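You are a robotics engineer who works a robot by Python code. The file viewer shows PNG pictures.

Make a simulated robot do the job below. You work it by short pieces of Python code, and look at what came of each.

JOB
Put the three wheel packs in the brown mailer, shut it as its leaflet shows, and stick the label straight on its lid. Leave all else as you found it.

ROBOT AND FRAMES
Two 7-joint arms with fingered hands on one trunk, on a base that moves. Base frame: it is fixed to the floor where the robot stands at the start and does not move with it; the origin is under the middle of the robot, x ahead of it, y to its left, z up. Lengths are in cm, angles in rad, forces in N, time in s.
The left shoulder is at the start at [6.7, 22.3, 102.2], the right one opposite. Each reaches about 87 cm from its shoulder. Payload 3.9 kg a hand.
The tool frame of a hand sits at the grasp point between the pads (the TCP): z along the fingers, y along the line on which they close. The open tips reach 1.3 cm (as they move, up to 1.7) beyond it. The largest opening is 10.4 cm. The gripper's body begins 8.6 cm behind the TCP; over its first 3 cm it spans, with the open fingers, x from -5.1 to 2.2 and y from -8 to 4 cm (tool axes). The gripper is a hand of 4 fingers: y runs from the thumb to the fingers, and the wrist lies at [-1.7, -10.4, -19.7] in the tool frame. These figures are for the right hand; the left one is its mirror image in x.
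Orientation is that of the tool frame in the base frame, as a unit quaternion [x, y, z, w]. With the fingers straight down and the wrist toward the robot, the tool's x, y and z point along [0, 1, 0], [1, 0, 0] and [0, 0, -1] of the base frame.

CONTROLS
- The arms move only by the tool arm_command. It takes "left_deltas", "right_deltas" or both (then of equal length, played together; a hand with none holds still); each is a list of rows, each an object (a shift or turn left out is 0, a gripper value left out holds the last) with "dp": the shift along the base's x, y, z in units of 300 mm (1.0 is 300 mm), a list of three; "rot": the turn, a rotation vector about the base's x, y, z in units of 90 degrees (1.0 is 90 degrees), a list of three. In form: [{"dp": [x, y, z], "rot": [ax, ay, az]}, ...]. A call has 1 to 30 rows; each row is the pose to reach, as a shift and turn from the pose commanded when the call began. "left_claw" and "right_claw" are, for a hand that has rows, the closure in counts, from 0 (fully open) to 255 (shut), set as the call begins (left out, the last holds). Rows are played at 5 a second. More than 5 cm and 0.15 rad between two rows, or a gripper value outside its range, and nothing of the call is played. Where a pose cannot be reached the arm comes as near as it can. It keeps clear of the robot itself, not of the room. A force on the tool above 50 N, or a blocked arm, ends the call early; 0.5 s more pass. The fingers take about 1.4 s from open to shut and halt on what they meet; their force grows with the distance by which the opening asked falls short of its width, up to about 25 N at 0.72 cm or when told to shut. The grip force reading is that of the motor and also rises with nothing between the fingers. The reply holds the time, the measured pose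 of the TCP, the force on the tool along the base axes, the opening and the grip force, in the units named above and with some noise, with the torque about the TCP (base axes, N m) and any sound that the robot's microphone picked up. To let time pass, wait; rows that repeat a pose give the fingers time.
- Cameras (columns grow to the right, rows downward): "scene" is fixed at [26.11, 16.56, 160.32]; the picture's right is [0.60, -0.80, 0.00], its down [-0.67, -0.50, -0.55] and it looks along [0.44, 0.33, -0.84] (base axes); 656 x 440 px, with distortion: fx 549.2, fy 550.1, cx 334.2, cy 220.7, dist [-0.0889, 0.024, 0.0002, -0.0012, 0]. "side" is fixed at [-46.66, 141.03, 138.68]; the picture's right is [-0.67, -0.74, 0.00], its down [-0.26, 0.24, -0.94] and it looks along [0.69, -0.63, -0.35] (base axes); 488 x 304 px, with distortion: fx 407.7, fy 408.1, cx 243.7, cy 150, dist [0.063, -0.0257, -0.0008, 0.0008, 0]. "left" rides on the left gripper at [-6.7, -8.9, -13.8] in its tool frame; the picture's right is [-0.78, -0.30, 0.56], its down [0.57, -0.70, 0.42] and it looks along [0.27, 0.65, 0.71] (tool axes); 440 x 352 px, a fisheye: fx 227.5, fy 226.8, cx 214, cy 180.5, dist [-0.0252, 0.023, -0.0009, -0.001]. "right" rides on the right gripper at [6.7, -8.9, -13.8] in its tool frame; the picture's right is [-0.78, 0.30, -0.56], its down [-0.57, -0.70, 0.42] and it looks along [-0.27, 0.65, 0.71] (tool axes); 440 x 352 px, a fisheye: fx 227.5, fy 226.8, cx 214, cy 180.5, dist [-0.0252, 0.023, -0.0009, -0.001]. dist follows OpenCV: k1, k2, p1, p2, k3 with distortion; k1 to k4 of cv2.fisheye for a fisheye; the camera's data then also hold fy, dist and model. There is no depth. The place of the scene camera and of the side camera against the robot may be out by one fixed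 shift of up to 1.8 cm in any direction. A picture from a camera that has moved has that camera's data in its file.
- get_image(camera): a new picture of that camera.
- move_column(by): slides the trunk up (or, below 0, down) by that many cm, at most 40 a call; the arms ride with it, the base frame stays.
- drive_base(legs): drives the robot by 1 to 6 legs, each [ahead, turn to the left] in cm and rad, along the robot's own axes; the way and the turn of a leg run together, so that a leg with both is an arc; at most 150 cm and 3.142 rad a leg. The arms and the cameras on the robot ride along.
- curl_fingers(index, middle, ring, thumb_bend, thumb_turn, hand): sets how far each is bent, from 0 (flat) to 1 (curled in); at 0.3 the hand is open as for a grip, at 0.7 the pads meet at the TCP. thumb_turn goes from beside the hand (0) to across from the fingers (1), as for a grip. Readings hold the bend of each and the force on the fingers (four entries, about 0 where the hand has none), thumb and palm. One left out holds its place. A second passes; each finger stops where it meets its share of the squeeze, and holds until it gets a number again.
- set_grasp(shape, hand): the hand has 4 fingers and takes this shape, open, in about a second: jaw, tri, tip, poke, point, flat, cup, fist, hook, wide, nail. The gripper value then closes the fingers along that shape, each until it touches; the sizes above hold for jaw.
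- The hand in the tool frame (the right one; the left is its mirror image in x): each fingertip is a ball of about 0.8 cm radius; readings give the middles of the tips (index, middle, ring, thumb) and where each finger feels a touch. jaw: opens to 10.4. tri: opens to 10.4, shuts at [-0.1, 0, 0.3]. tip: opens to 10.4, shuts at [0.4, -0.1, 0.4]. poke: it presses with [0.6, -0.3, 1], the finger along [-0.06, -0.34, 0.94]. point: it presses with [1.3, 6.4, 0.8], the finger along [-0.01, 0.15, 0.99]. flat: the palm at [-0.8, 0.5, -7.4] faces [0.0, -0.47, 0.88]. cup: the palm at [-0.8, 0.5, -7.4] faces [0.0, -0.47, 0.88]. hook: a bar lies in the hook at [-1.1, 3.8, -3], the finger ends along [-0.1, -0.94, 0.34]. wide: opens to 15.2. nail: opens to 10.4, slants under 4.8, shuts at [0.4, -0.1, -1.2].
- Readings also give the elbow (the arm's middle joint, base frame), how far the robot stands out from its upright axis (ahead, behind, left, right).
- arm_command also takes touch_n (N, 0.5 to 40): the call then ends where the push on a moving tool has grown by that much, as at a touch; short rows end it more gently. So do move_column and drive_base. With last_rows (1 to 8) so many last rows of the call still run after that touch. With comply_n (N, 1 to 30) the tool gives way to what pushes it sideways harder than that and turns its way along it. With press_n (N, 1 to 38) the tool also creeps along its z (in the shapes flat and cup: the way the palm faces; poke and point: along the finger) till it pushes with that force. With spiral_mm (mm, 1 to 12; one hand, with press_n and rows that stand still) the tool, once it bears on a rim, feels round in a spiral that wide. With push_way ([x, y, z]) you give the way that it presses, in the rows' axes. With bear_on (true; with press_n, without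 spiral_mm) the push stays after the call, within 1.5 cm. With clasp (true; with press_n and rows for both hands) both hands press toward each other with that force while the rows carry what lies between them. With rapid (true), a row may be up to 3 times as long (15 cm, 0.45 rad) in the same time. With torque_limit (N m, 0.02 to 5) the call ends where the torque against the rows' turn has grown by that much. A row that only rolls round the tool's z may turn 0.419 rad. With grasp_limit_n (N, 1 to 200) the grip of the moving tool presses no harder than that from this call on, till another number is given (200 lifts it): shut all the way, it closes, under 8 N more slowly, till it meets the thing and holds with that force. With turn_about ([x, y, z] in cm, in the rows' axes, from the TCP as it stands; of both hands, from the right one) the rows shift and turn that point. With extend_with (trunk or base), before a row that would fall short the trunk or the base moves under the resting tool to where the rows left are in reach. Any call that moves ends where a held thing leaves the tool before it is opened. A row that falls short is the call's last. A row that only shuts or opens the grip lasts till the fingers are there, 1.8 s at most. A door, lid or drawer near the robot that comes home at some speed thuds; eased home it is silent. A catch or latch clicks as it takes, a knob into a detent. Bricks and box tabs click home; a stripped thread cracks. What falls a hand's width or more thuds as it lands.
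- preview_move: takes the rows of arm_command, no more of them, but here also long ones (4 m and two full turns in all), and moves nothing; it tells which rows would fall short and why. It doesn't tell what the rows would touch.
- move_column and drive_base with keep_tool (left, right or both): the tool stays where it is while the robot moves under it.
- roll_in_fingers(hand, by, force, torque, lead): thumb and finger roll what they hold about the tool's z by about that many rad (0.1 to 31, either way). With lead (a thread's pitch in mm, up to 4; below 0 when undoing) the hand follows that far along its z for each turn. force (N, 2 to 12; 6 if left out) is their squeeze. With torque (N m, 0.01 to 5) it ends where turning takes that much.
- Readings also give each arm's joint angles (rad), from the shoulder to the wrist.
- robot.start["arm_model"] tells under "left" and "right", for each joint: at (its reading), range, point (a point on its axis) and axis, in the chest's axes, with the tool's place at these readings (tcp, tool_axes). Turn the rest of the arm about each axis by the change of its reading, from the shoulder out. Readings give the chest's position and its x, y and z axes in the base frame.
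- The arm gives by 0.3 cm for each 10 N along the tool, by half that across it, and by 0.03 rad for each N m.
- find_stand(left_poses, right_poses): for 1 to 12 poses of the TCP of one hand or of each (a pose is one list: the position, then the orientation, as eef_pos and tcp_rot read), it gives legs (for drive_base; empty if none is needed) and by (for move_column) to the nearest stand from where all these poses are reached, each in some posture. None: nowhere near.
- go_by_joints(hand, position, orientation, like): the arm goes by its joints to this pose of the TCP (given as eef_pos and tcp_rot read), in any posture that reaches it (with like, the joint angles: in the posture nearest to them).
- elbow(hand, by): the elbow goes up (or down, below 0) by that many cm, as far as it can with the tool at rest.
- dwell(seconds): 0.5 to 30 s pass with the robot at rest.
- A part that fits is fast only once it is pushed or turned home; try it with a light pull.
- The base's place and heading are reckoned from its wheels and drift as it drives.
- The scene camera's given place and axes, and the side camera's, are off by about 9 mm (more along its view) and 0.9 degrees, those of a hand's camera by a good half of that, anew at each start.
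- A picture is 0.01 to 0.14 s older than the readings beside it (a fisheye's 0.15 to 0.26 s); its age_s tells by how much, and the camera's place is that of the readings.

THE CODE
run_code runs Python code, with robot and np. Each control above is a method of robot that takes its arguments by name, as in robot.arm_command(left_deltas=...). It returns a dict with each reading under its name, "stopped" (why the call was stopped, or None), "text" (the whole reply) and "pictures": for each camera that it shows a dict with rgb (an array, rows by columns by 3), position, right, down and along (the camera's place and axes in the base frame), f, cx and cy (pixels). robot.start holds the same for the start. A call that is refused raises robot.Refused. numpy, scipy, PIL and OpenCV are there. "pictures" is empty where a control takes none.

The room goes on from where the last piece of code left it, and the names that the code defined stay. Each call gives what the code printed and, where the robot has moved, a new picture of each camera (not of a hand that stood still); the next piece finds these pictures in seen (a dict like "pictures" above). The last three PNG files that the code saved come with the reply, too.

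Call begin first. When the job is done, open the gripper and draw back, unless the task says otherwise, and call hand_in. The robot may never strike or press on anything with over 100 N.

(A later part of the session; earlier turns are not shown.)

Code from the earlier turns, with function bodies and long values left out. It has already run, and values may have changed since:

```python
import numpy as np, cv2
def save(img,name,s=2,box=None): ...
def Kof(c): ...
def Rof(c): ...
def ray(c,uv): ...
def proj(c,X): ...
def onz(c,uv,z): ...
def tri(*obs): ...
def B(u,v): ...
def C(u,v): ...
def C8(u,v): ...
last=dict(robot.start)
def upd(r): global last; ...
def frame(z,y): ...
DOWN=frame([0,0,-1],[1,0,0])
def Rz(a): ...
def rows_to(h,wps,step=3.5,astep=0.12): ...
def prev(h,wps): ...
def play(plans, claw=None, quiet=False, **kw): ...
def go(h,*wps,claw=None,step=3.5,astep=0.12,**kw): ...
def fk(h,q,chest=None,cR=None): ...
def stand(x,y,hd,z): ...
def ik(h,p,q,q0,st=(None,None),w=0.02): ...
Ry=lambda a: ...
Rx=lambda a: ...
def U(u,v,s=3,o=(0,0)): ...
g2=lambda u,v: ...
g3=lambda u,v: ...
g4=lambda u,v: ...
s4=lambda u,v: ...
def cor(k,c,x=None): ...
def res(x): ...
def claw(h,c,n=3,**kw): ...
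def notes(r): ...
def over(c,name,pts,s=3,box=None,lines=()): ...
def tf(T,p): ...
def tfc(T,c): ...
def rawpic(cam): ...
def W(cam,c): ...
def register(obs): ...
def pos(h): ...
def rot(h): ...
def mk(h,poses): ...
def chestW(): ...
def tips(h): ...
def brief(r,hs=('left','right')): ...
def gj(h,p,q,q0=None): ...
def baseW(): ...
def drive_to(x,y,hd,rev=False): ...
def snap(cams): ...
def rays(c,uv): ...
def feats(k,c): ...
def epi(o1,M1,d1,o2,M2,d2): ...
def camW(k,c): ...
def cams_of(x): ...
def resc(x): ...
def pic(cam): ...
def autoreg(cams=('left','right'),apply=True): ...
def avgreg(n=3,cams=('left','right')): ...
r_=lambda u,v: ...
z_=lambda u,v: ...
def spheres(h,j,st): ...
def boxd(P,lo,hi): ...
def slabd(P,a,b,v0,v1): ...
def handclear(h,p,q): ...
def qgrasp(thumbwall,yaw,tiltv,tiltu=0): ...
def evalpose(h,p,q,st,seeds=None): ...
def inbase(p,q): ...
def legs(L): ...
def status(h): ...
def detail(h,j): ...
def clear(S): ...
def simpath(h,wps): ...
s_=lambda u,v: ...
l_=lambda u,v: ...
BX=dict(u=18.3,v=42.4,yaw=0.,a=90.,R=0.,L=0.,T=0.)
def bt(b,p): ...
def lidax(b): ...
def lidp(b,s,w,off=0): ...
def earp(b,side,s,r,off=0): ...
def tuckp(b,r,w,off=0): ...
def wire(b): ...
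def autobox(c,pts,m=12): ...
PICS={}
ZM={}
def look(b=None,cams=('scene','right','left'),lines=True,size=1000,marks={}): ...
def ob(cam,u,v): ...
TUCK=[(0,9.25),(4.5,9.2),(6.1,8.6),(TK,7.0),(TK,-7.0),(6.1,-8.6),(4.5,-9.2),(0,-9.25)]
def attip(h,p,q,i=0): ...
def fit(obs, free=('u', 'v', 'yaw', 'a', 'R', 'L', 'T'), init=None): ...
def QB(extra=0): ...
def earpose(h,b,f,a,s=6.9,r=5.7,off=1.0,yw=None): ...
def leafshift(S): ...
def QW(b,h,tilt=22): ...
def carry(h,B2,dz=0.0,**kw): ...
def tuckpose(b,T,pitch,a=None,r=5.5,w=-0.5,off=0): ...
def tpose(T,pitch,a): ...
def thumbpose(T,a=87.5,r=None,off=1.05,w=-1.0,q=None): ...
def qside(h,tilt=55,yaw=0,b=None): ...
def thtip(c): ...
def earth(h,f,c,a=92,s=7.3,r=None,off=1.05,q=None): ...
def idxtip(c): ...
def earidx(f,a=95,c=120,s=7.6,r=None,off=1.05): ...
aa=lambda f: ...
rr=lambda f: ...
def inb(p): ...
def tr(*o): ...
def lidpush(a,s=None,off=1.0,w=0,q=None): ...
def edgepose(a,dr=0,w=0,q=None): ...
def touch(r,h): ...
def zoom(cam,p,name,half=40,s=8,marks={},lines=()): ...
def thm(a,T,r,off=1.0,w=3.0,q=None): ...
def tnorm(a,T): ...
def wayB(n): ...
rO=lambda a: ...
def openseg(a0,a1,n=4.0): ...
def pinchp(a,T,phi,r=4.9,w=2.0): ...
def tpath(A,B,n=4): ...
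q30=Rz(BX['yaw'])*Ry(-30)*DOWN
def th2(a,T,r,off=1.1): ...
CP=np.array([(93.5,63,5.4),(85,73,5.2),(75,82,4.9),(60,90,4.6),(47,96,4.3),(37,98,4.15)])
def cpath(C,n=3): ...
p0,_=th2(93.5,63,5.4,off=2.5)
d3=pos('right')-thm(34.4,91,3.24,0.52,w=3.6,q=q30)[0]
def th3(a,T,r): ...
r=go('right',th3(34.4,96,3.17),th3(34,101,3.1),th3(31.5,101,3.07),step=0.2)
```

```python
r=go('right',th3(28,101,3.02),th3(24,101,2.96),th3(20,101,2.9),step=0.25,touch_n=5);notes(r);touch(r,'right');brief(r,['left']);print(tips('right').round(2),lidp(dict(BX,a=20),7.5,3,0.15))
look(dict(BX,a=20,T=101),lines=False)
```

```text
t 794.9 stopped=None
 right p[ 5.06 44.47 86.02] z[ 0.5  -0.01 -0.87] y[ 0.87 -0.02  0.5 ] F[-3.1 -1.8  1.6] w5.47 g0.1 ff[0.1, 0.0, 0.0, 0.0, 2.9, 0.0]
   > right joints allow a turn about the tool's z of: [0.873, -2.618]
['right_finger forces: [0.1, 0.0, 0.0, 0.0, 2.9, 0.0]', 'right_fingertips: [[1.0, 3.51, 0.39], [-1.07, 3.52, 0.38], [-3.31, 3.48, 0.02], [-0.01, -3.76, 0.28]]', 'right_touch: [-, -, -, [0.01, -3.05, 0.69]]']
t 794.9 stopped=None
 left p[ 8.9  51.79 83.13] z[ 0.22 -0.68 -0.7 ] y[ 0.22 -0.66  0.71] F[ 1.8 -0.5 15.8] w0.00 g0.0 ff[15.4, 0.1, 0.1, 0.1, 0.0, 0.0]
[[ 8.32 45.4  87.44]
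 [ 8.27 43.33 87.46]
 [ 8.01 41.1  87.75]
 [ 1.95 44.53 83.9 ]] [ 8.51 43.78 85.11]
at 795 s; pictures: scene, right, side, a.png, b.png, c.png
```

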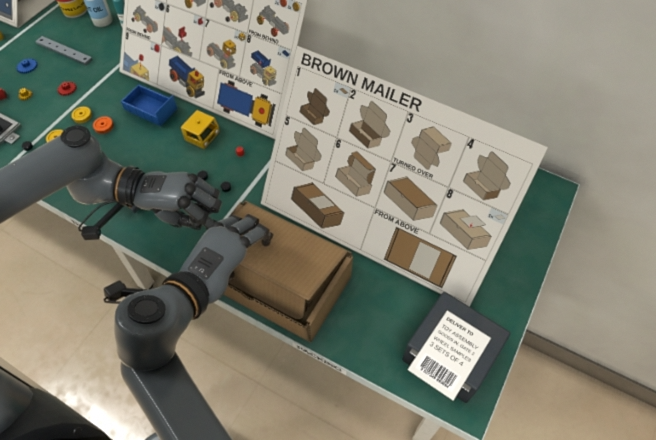

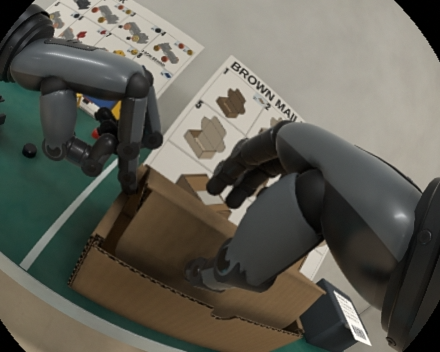

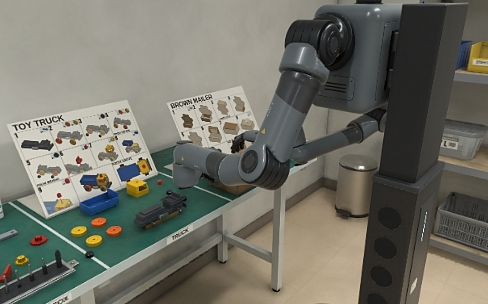

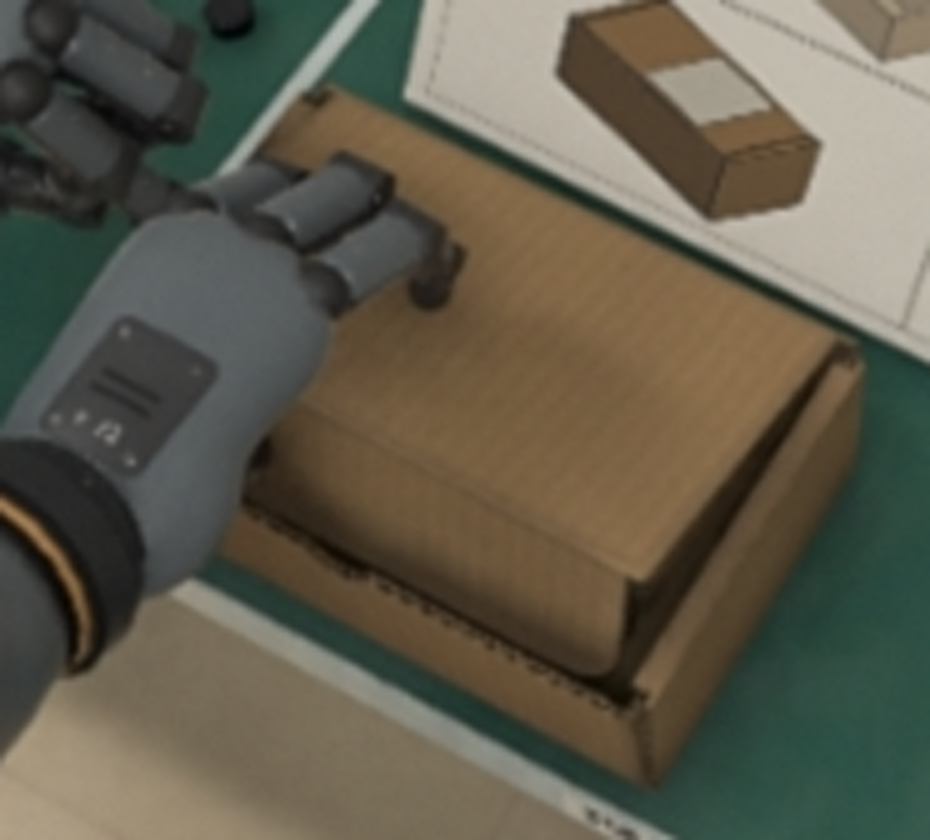

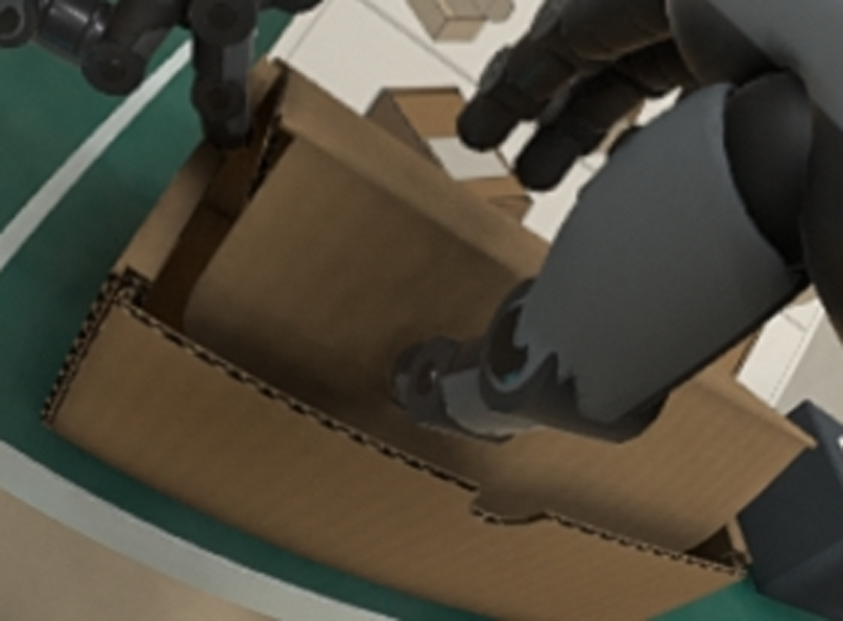

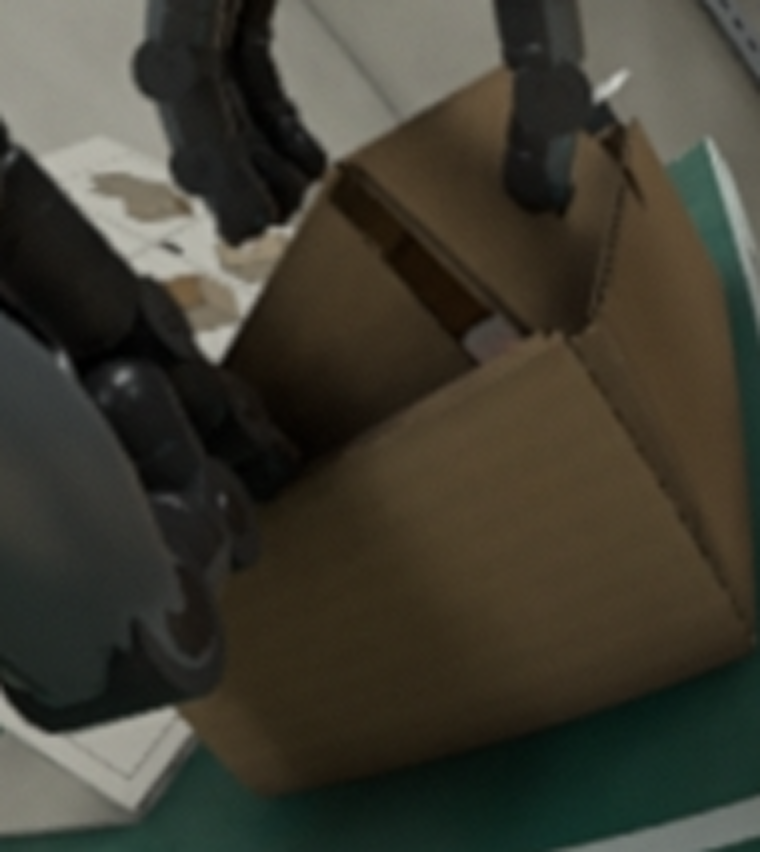

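```python
def about(h,i,q,dp=(0,0,0)):
    t=np.array(last[h+'_fingertips'][i]);c=pos(h)+rot(h).apply(t);return c+dp-q.apply(t),q
qp_=lambda d: Rz(BX['yaw'])*Ry(-d)*DOWN
r=go('right',about('right',3,qp_(24)),about('right',3,qp_(18)),step=0.3,astep=0.04);touch(r,'right')
r=go('right',about('right',1,qp_(10),(0,0,-0.1)),about('right',1,qp_(2),(-0.05,0,-0.25)),step=0.3,astep=0.04);touch(r,'right');print(tips('right').round(2))
look(dict(BX,a=18,T=90),lines=False)
```

```text
t 796.4 stopped=None
 right p[ 5.49 44.55 85.5 ] z[ 0.31 -0.01 -0.95] y[ 0.95 -0.02  0.31] F[-3.7 -1.1  1.5] w5.46 g0.0 ff[0.0, 0.0, 0.0, 0.0, 3.6, 0.0]
['right_finger forces: [0.0, 0.0, 0.0, 0.0, 3.6, 0.0]', 'right_fingertips: [[1.0, 3.51, 0.39], [-1.07, 3.52, 0.38], [-3.31, 3.48, 0.02], [-0.01, -3.56, 0.29]]', 'right_touch: [-, -, -, [-0.07, -3.0, 0.64]]']
t 798.5 stopped=None
 right p[ 5.59 44.46 86.23] z[ 0.04  0.   -1.  ] y[ 1.   -0.03  0.04] F[ 0.6 -1.5  2.2] w5.37 g0.0 ff[0.0, 2.7, 0.0, 0.0, 0.3, 0.0]
['right_finger forces: [0.0, 2.7, 0.0, 0.0, 0.3, 0.0]', 'right_fingertips: [[1.0, 3.51, 0.39], [-1.01, 3.62, 0.38], [-3.31, 3.48, 0.02], [0.16, -3.39, 0.27]]', 'right_touch: [-, [-1.3, 3.53, 1.26], -, -]']
[[ 9.14 45.35 85.97]
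 [ 9.19 43.34 85.98]
 [ 8.97 41.05 86.33]
 [ 2.22 44.71 85.84]]
at 798 s; pictures: scene, right, side, a.png, b.png, c.png
```

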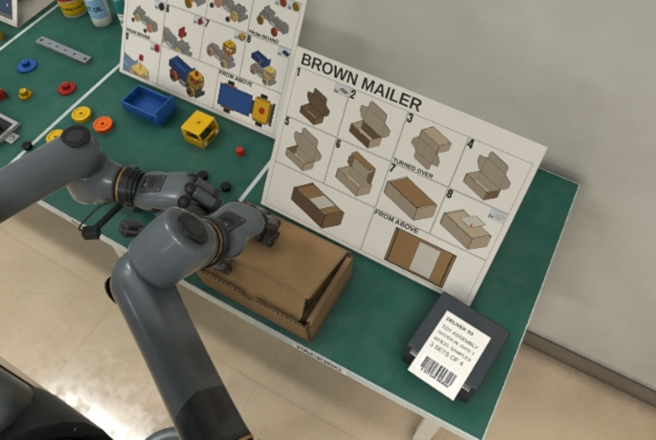

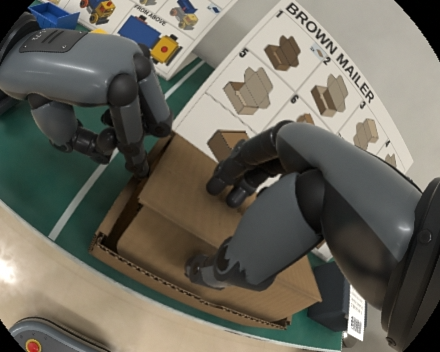

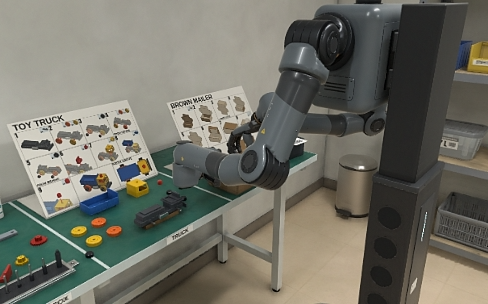

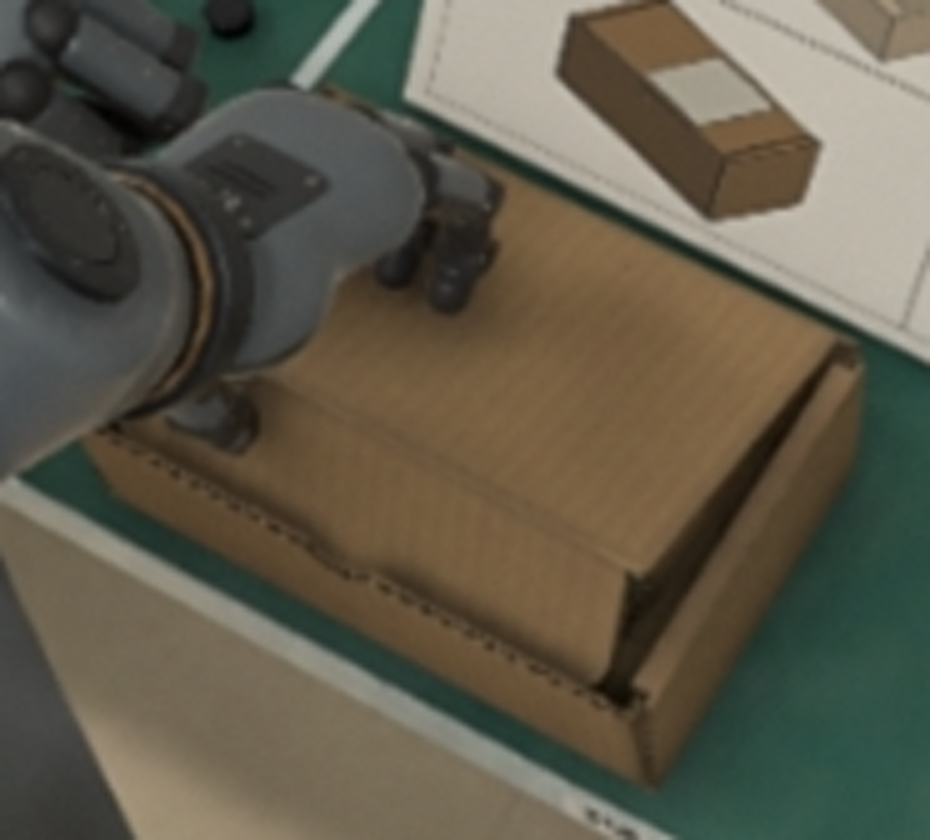

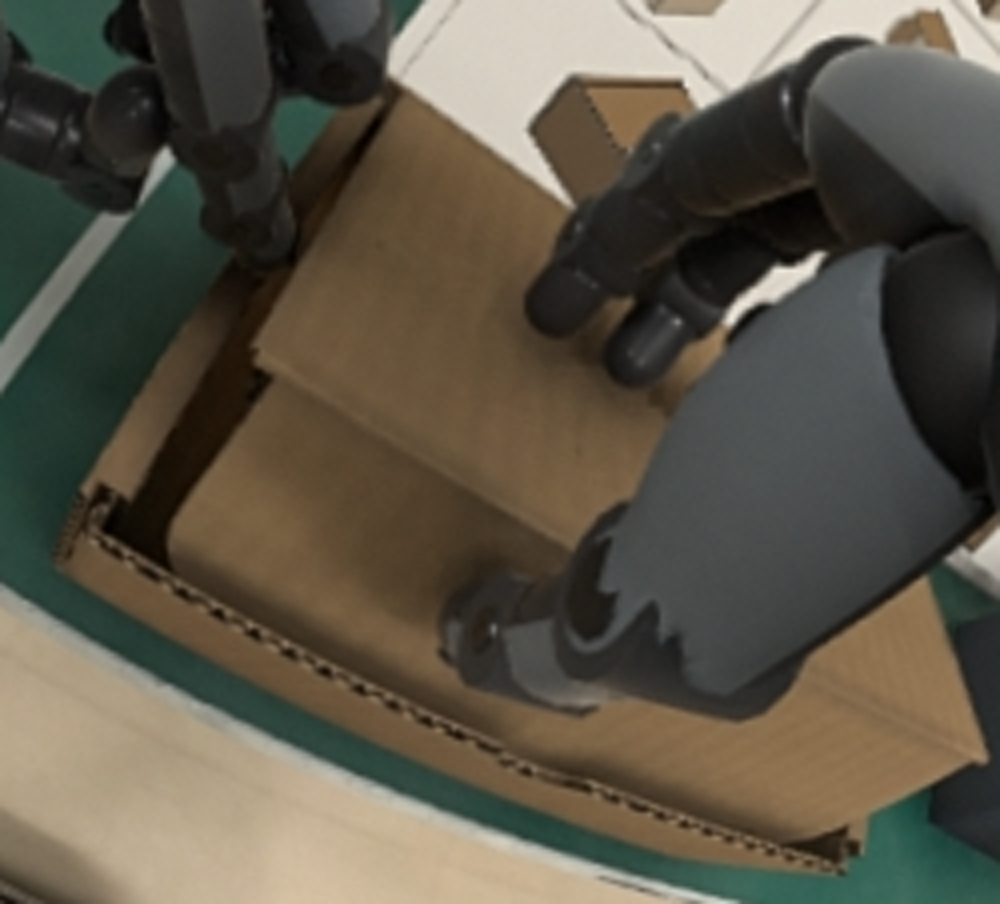

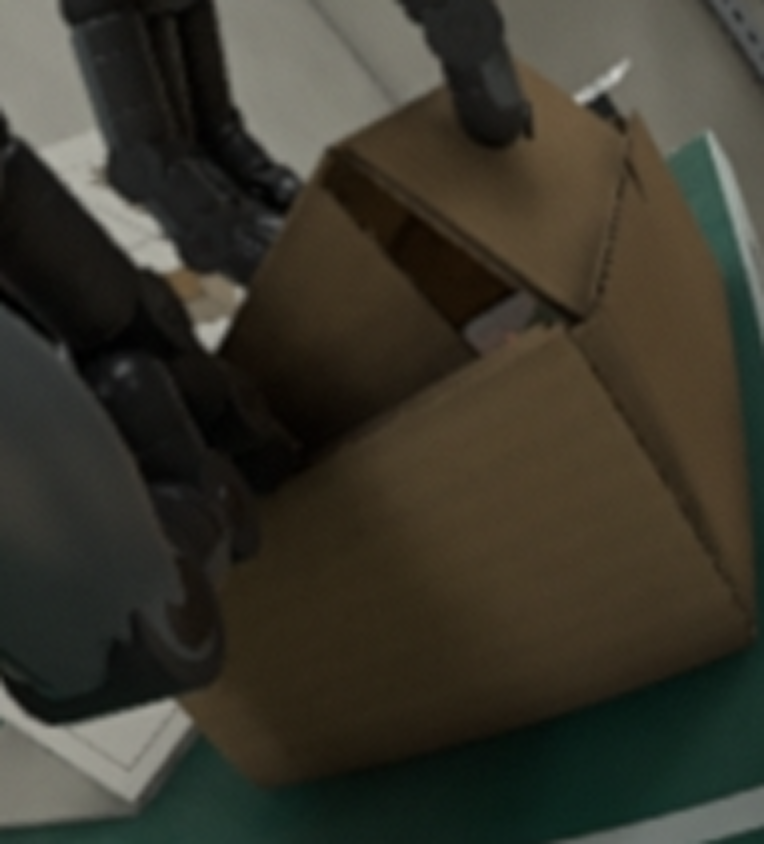

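```python
p,q=pos('right'),rot('right')
r=go('right',(p+[-0.5,0,0.45],q),(p+[-3.3,-0.8,1.55],q),step=0.5);touch(r,'right')
look(dict(BX,a=20,T=92),cams=('left',),lines=False);import shutil;shutil.copy('a.png','d.png')
p=pos('right')
r=go('right',(p+[-0.35,0,-1.3],q),(p+[-0.65,0,-2.6],q),step=0.2,touch_n=8);notes(r);touch(r,'right');brief(r,['left']);print(tips('right').round(2))
look(dict(BX,a=8,T=90),lines=False)
```

```text
t 800.8 stopped=None
 right p[ 2.36 43.82 87.68] z[ 0.03  0.   -1.  ] y[ 1.   -0.03  0.03] F[ 0.2 -1.   0.4] w5.46 g0.1 ff[0.0, 0.0, 0.1, 0.1, 0.0, 0.0]
['right_finger forces: [0.0, 0.0, 0.1, 0.1, 0.0, 0.0]', 'right_fingertips: [[1.0, 3.51, 0.39], [-1.13, 3.53, 0.34], [-3.31, 3.48, 0.02], [0.0, -3.61, 0.26]]']
t 804.1 stopped=None
 right p[ 1.6  43.84 85.04] z[ 0.05 -0.   -1.  ] y[ 1.   -0.03  0.05] F[ 0.4 -0.6  2.3] w5.45 g0.2 ff[0.0, 3.1, 0.0, 0.0, 0.0, 0.0]
   > right joints allow a turn about the tool's z of: [0.698, -5.061]
['right_finger forces: [0.0, 3.1, 0.0, 0.0, 0.0, 0.0]', 'right_fingertips: [[1.0, 3.51, 0.39], [-1.13, 3.53, 0.34], [-3.31, 3.48, 0.02], [0.0, -3.61, 0.26]]', 'right_touch: [-, [-1.22, 3.34, 1.38], -, -]']
t 804.1 stopped=None
 left p[ 8.9  51.83 83.12] z[ 0.22 -0.68 -0.7 ] y[ 0.22 -0.66  0.71] F[ 0.5  0.5 15.7] w0.00 g0.2 ff[20.4, 0.0, 0.1, 0.1, 0.0, 0.0]
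[[ 5.15 44.74 84.81]
 [ 5.11 42.61 84.86]
 [ 4.98 40.43 85.18]
 [-1.99 43.95 84.62]]
at 804 s; pictures: scene, right, side, a.png, b.png, c.png
```

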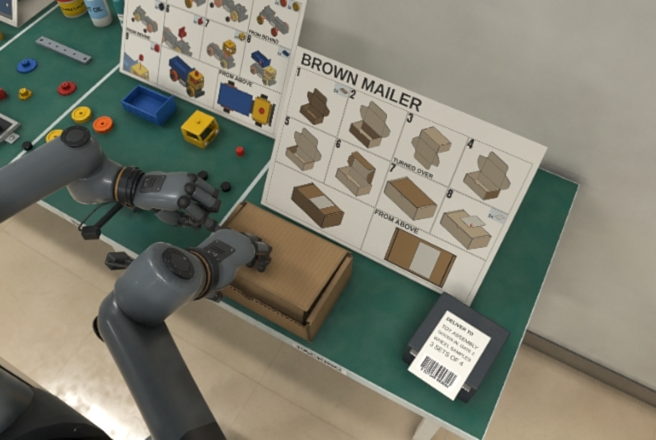

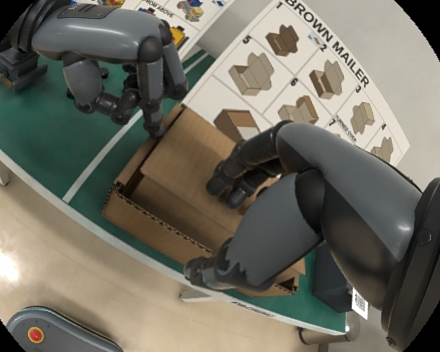

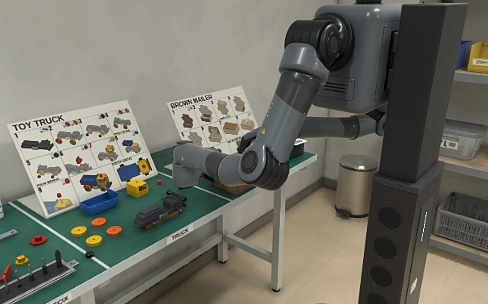

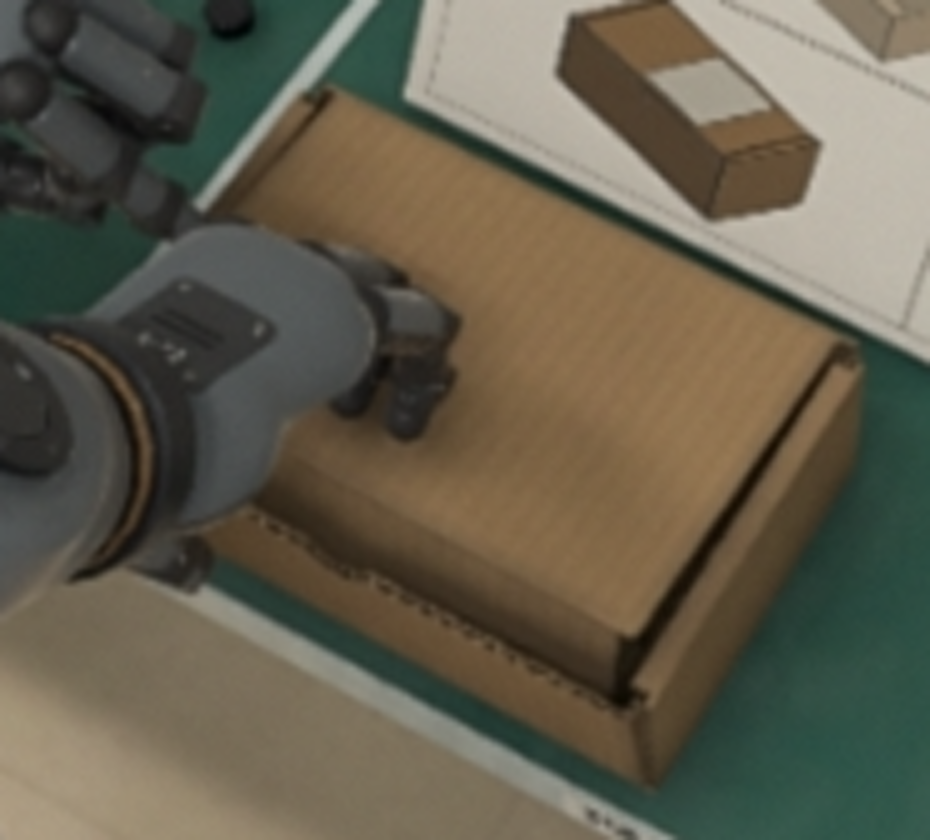

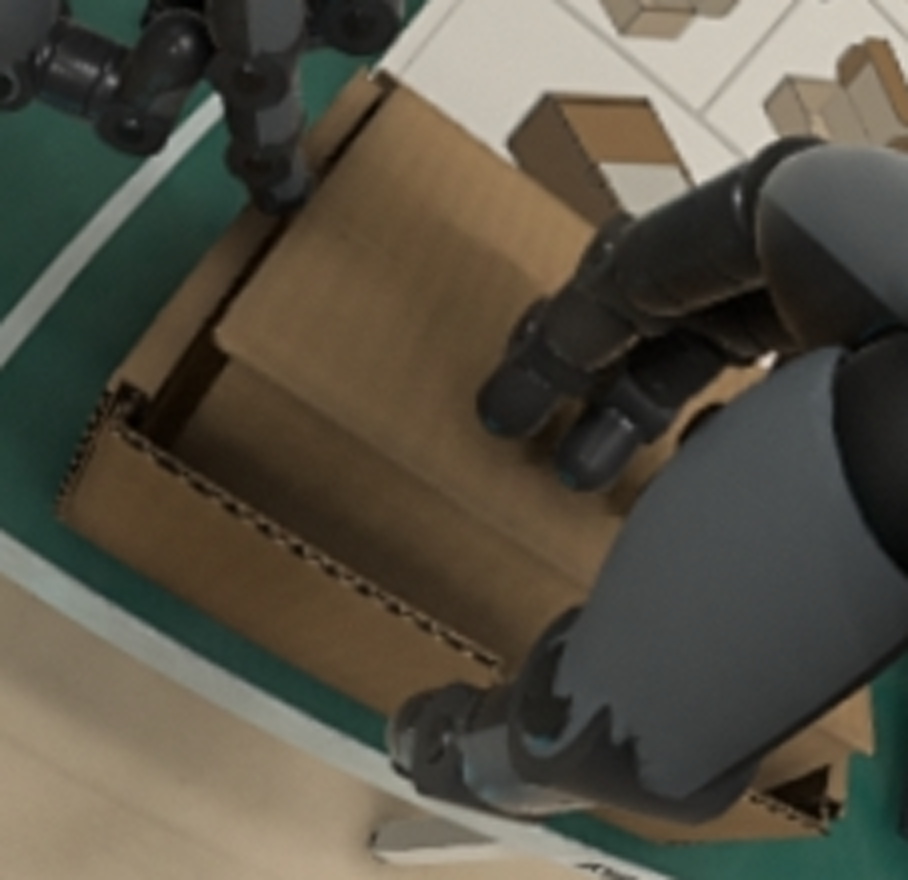

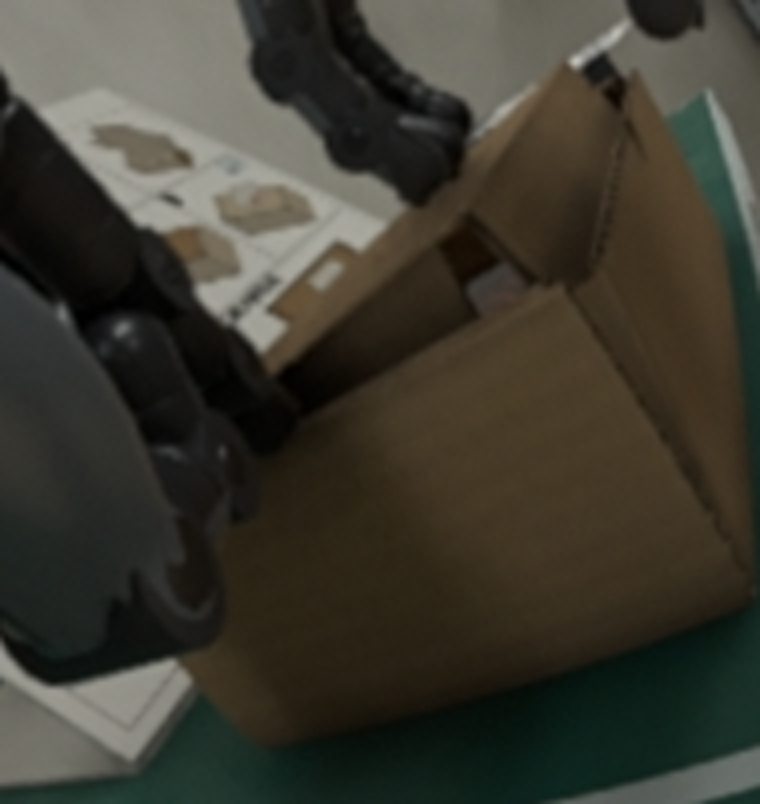

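```python
p,q=pos('left'),rot('left')
r=go('left',(p+[0,0.3,1.5],q),(p+[0,1.5,3.5],q),(p+[-1,7,5],q),step=0.7);notes(r)
p,q=pos('right'),rot('right')
r=go('right',(p+[-0.15,0,-1.9],q),step=0.15,touch_n=7);notes(r);touch(r,'right');print(tips('right').round(2))
look(dict(BX,a=0,T=88),lines=False)
```

```text
t 807.7 stopped=None
 left p[ 7.77 59.   87.3 ] z[ 0.22 -0.67 -0.71] y[ 0.22 -0.67  0.71] F[ 0.7 -0.7 -0.1] w0.00 g0.1 ff[0.0, 0.0, 0.0, 0.0, 0.1, 0.0]
  !! left off by 0.85 cm 0.009 rad
   > left joints allow a turn about the tool's z of: [2.269, -0.873]
t 810.6 stopped=None
 right p[ 1.61 43.78 83.21] z[ 0.04 -0.   -1.  ] y[ 1.   -0.03  0.04] F[-0.6 -0.9  4. ] w5.50 g0.1 ff[0.1, 3.9, 0.0, 0.0, 0.0, 0.0]
   > right joints allow a turn about the tool's z of: [0.698, -5.061]
['right_finger forces: [0.1, 3.9, 0.0, 0.0, 0.0, 0.0]', 'right_fingertips: [[1.0, 3.51, 0.39], [-1.13, 3.53, 0.34], [-3.31, 3.48, 0.02], [0.0, -3.61, 0.26]]', 'right_touch: [-, [-1.19, 3.37, 1.34], -, -]']
[[ 5.16 44.67 82.96]
 [ 5.11 42.54 83.02]
 [ 4.98 40.36 83.33]
 [-1.98 43.89 82.8 ]]
at 811 s; pictures: scene, right, left, side, a.png, b.png, c.png
```

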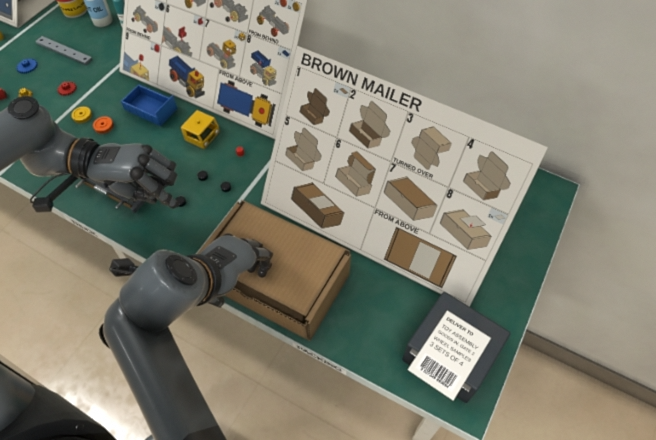

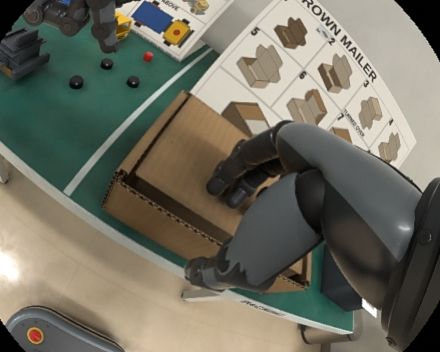

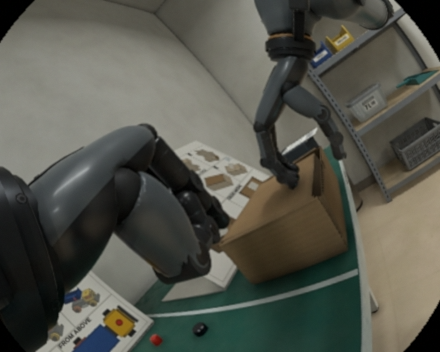

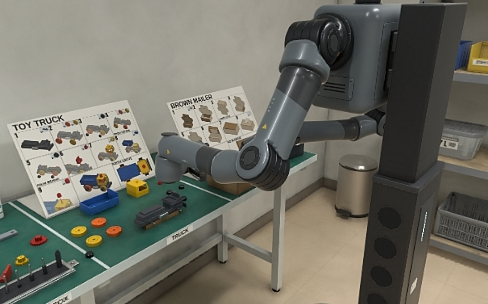

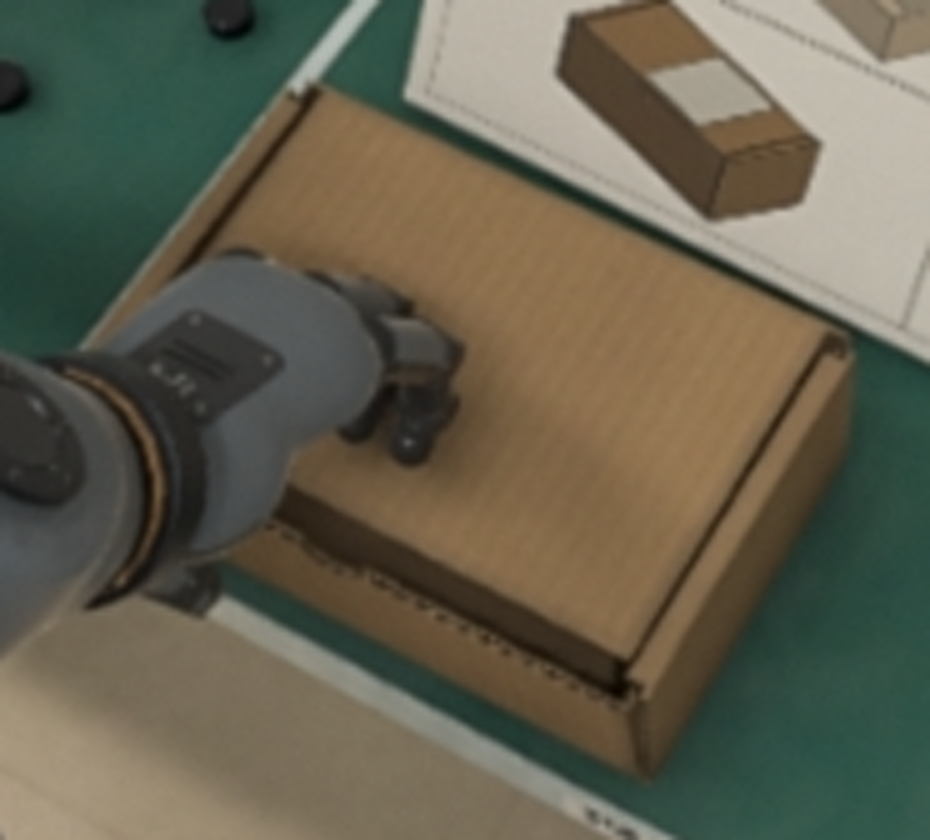

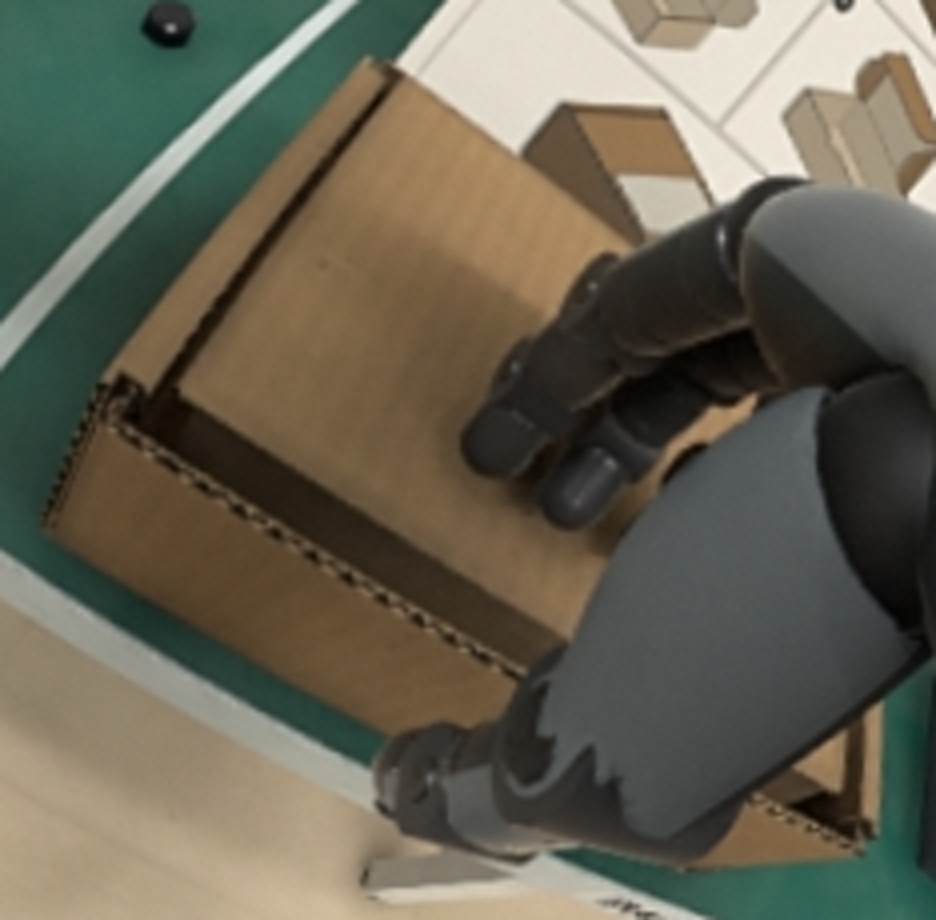

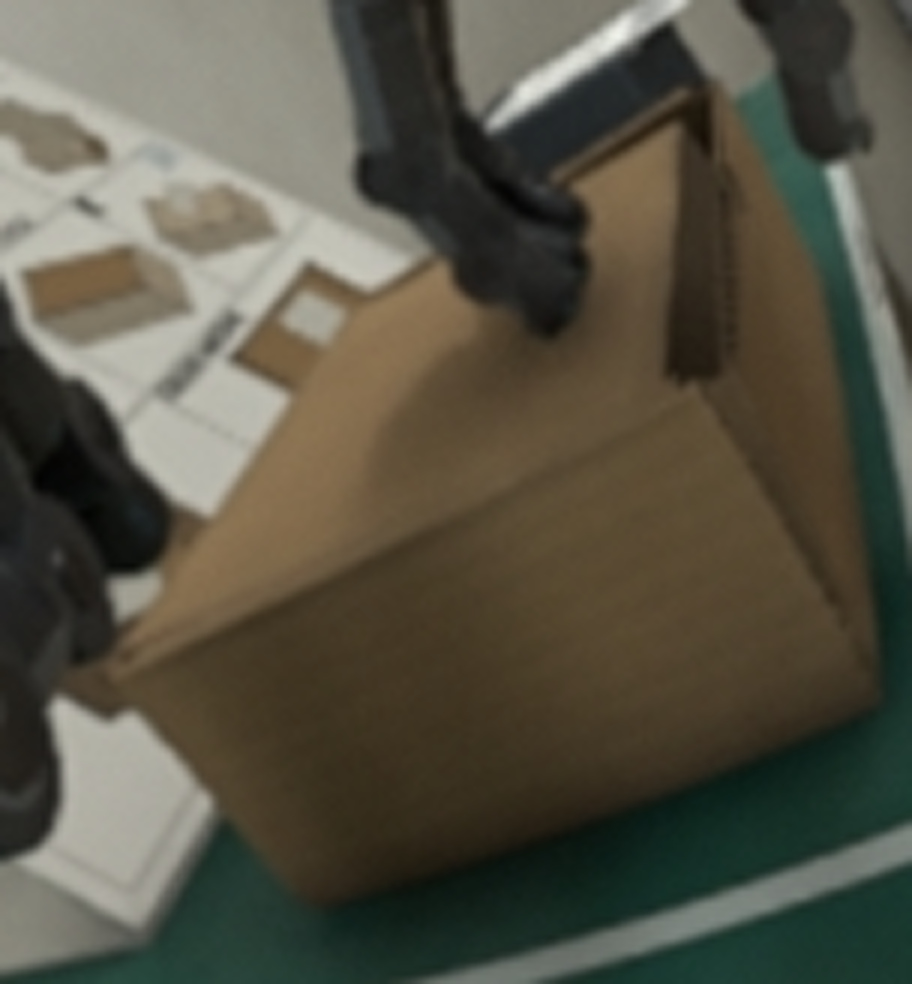

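```python
p,q=pos('right'),rot('right')
r=go('right',(p+[0,0,2],q),step=0.4)
r=go('right',((1,36,93),Rz(15)*Ry(-10)*DOWN));upd(robot.dwell(seconds=5));brief(last)
look(dict(BX,a=0,T=88),lines=False)
```

```text
t 812.7 stopped=None
 right p[ 1.4  43.68 85.28] z[ 0.04 -0.   -1.  ] y[ 1.   -0.03  0.04] F[-0.9 -0.7 -0.2] w5.49 g0.0 ff[0.0, 0.0, 0.0, 0.0, 0.0, 0.0]
t 814.0 stopped=None
 right p[ 0.98 36.05 92.87] z[ 0.17  0.04 -0.98] y[0.95 0.25 0.17] F[-0.1 -0.2  0.6] w5.49 g0.0 ff[0.0, 0.0, 0.1, 0.1, 0.0, 0.0]
t 819.0 stopped=None
 left p[ 7.78 58.97 87.29] z[ 0.22 -0.67 -0.71] y[ 0.22 -0.67  0.71] F[ 0.8 -0.8  0. ] w0.00 g0.1 ff[0.0, 0.0, 0.1, 0.1, 0.0, 0.0]
 right p[ 0.99 36.04 92.86] z[ 0.17  0.04 -0.98] y[0.95 0.25 0.17] F[ 0.2 -0.7  0. ] w5.49 g0.1 ff[0.0, 0.0, 0.1, 0.0, 0.0, 0.1]
at 819 s; pictures: scene, right, side, a.png, b.png, c.png
```

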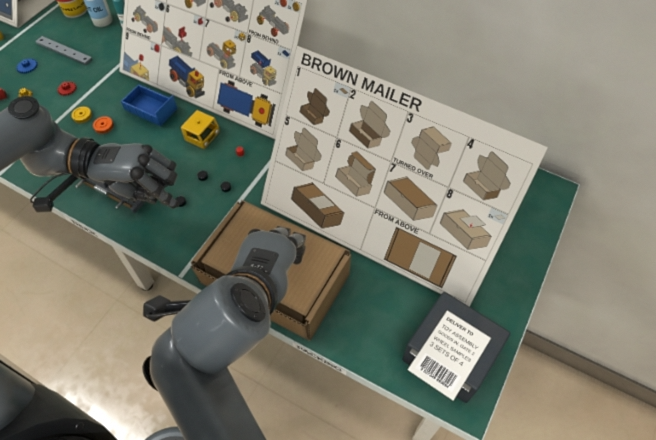

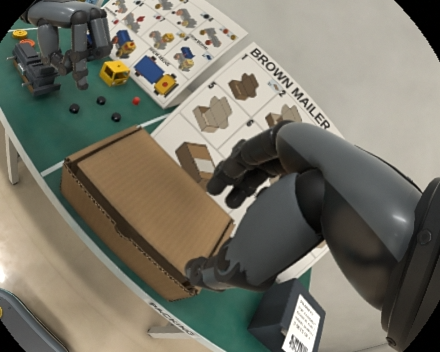

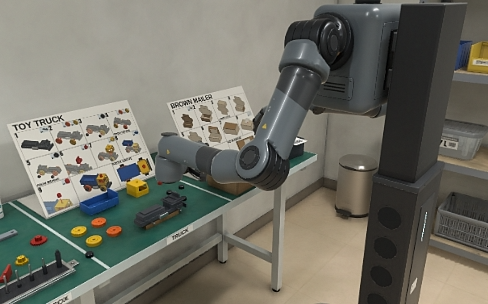

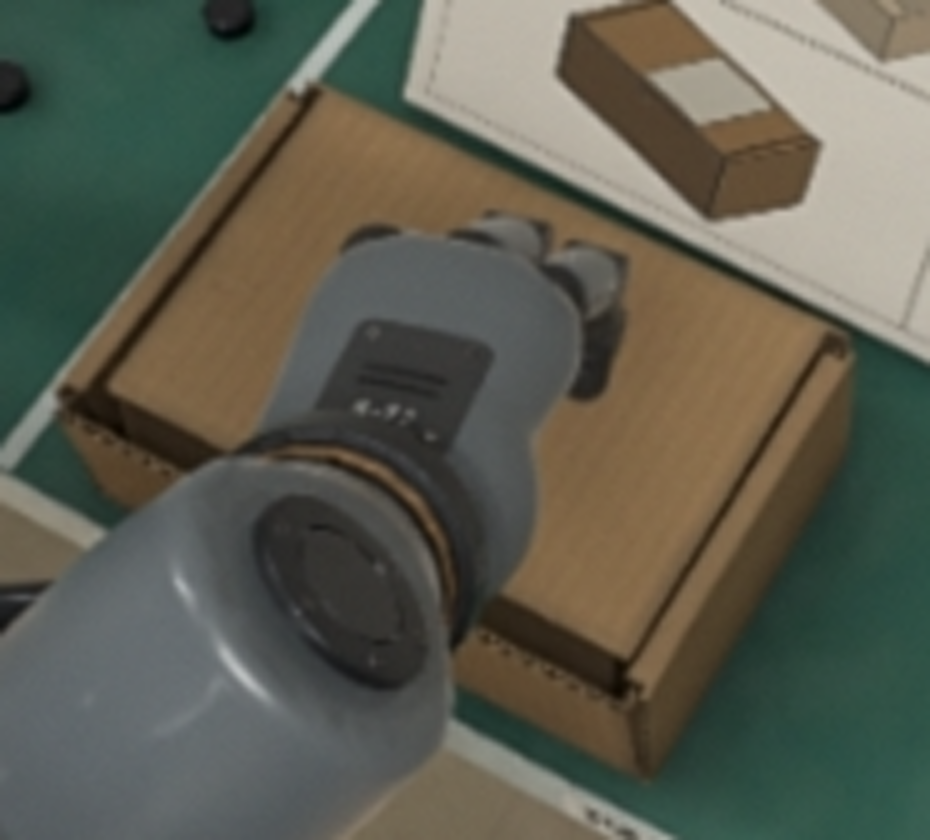

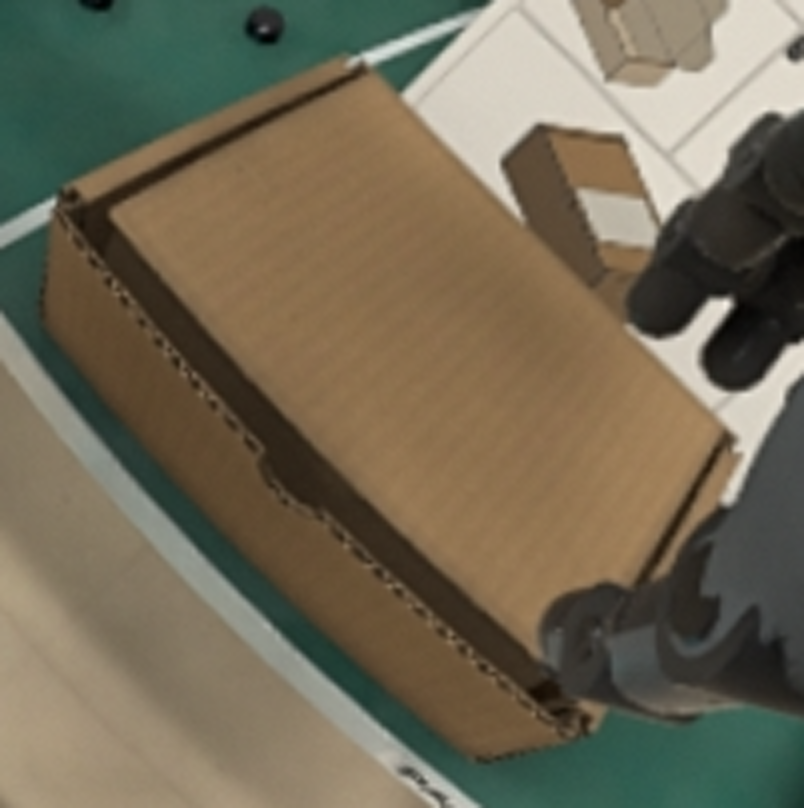

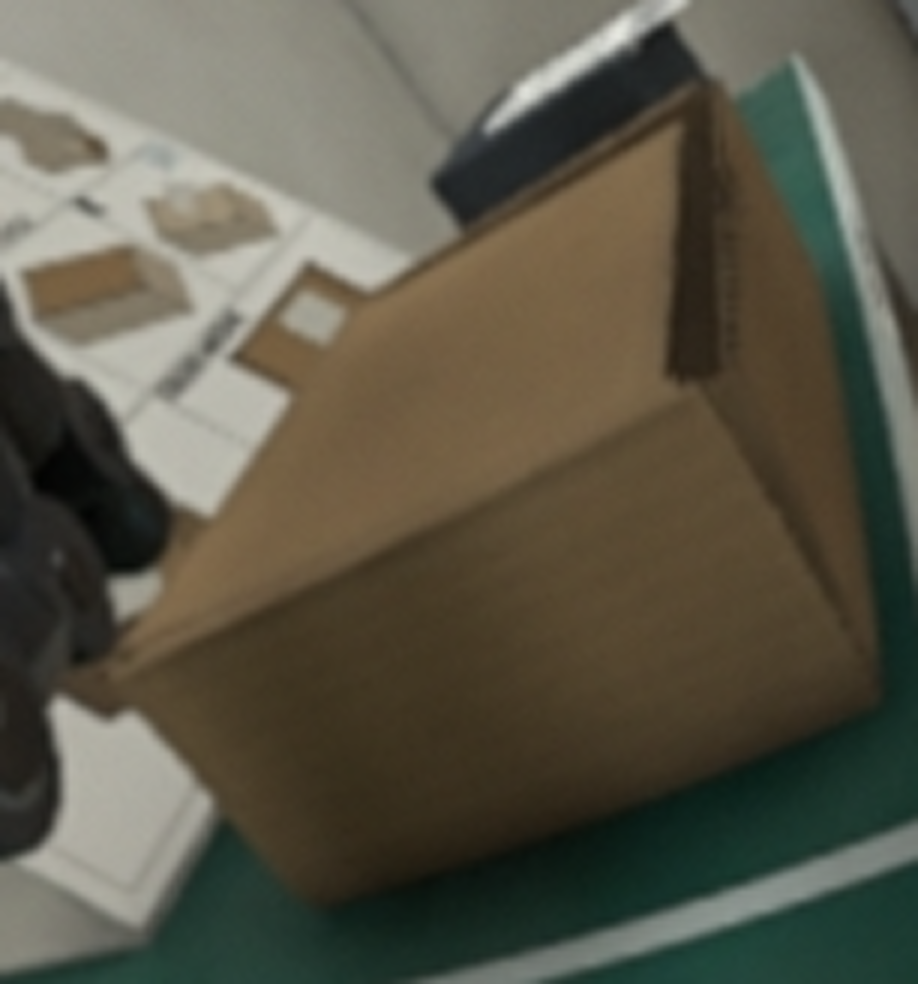

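```python
for n,o in dict(lidFL=[('right',108,212),('scene',106,390)],lidFR=[('left',683,122),('scene',630,665)],lidBL=[('right',372,68),('scene',322,87)],lidBR=[('right',725,432),('scene',828,332)],wallFL=[('right',60,212),('scene',62,410),('left',726,378)],wallFR=[('right',580,735),('scene',628,702),('left',718,88)],sideFL=[('right',62,188),('scene',62,385),('left',697,390)],FLb=[('right',44,322),('left',878,705)],FRb=[('right',480,760),('scene',648,780)],sideBL=[('right',345,56),('scene',288,92),('left',112,682)]).items():
    r=tr(*o);print(n,r[0].round(2),r[1])
print(onz(PICS['left'],U(325,908,*ZM['left']),75.0))
```

```text
lidFL [ 2.15 50.45 82.65] [0.06, 0.06]
lidFR [ 2.42 31.1  81.95] [0.05, 0.05]
lidBL [15.36 50.86 82.76] [0.03, 0.03]
lidBR [15.32 31.14 82.56] [0.0, 0.0]
wallFL [ 1.08 51.49 82.17] [0.06, 0.06, 0.01]
wallFR [ 1.15 30.33 82.25] [0.19, 0.14, 0.18]
sideFL [ 1.57 51.96 82.44] [0.12, 0.15, 0.07]
FLb [ 1.6  51.79 75.02] [0.01, 0.01]
FRb [ 1.46 30.13 75.64] [0.04, 0.04]
sideBL [14.95 52.01 82.41] [0.11, 0.16, 0.06]
[14.63 51.84 75.  ]
at 819 s; pictures: none, as the robot has not moved
```

```python
BX.update(u=15.35,v=40.95,yaw=-0.3,a=0,T=88) if isinstance(BX,dict) else print(type(BX))
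print(BX)
S=pic('scene'); save(S['rgb'],'a.png',2)
S2=pic('side'); save(S2['rgb'],'b.png',2)
```

```text
{'u': 15.35, 'v': 40.95, 'yaw': -0.3, 'a': 0, 'R': 96.2, 'L': 102.58, 'T': 88}
at 819 s; pictures: a.png, b.png
```

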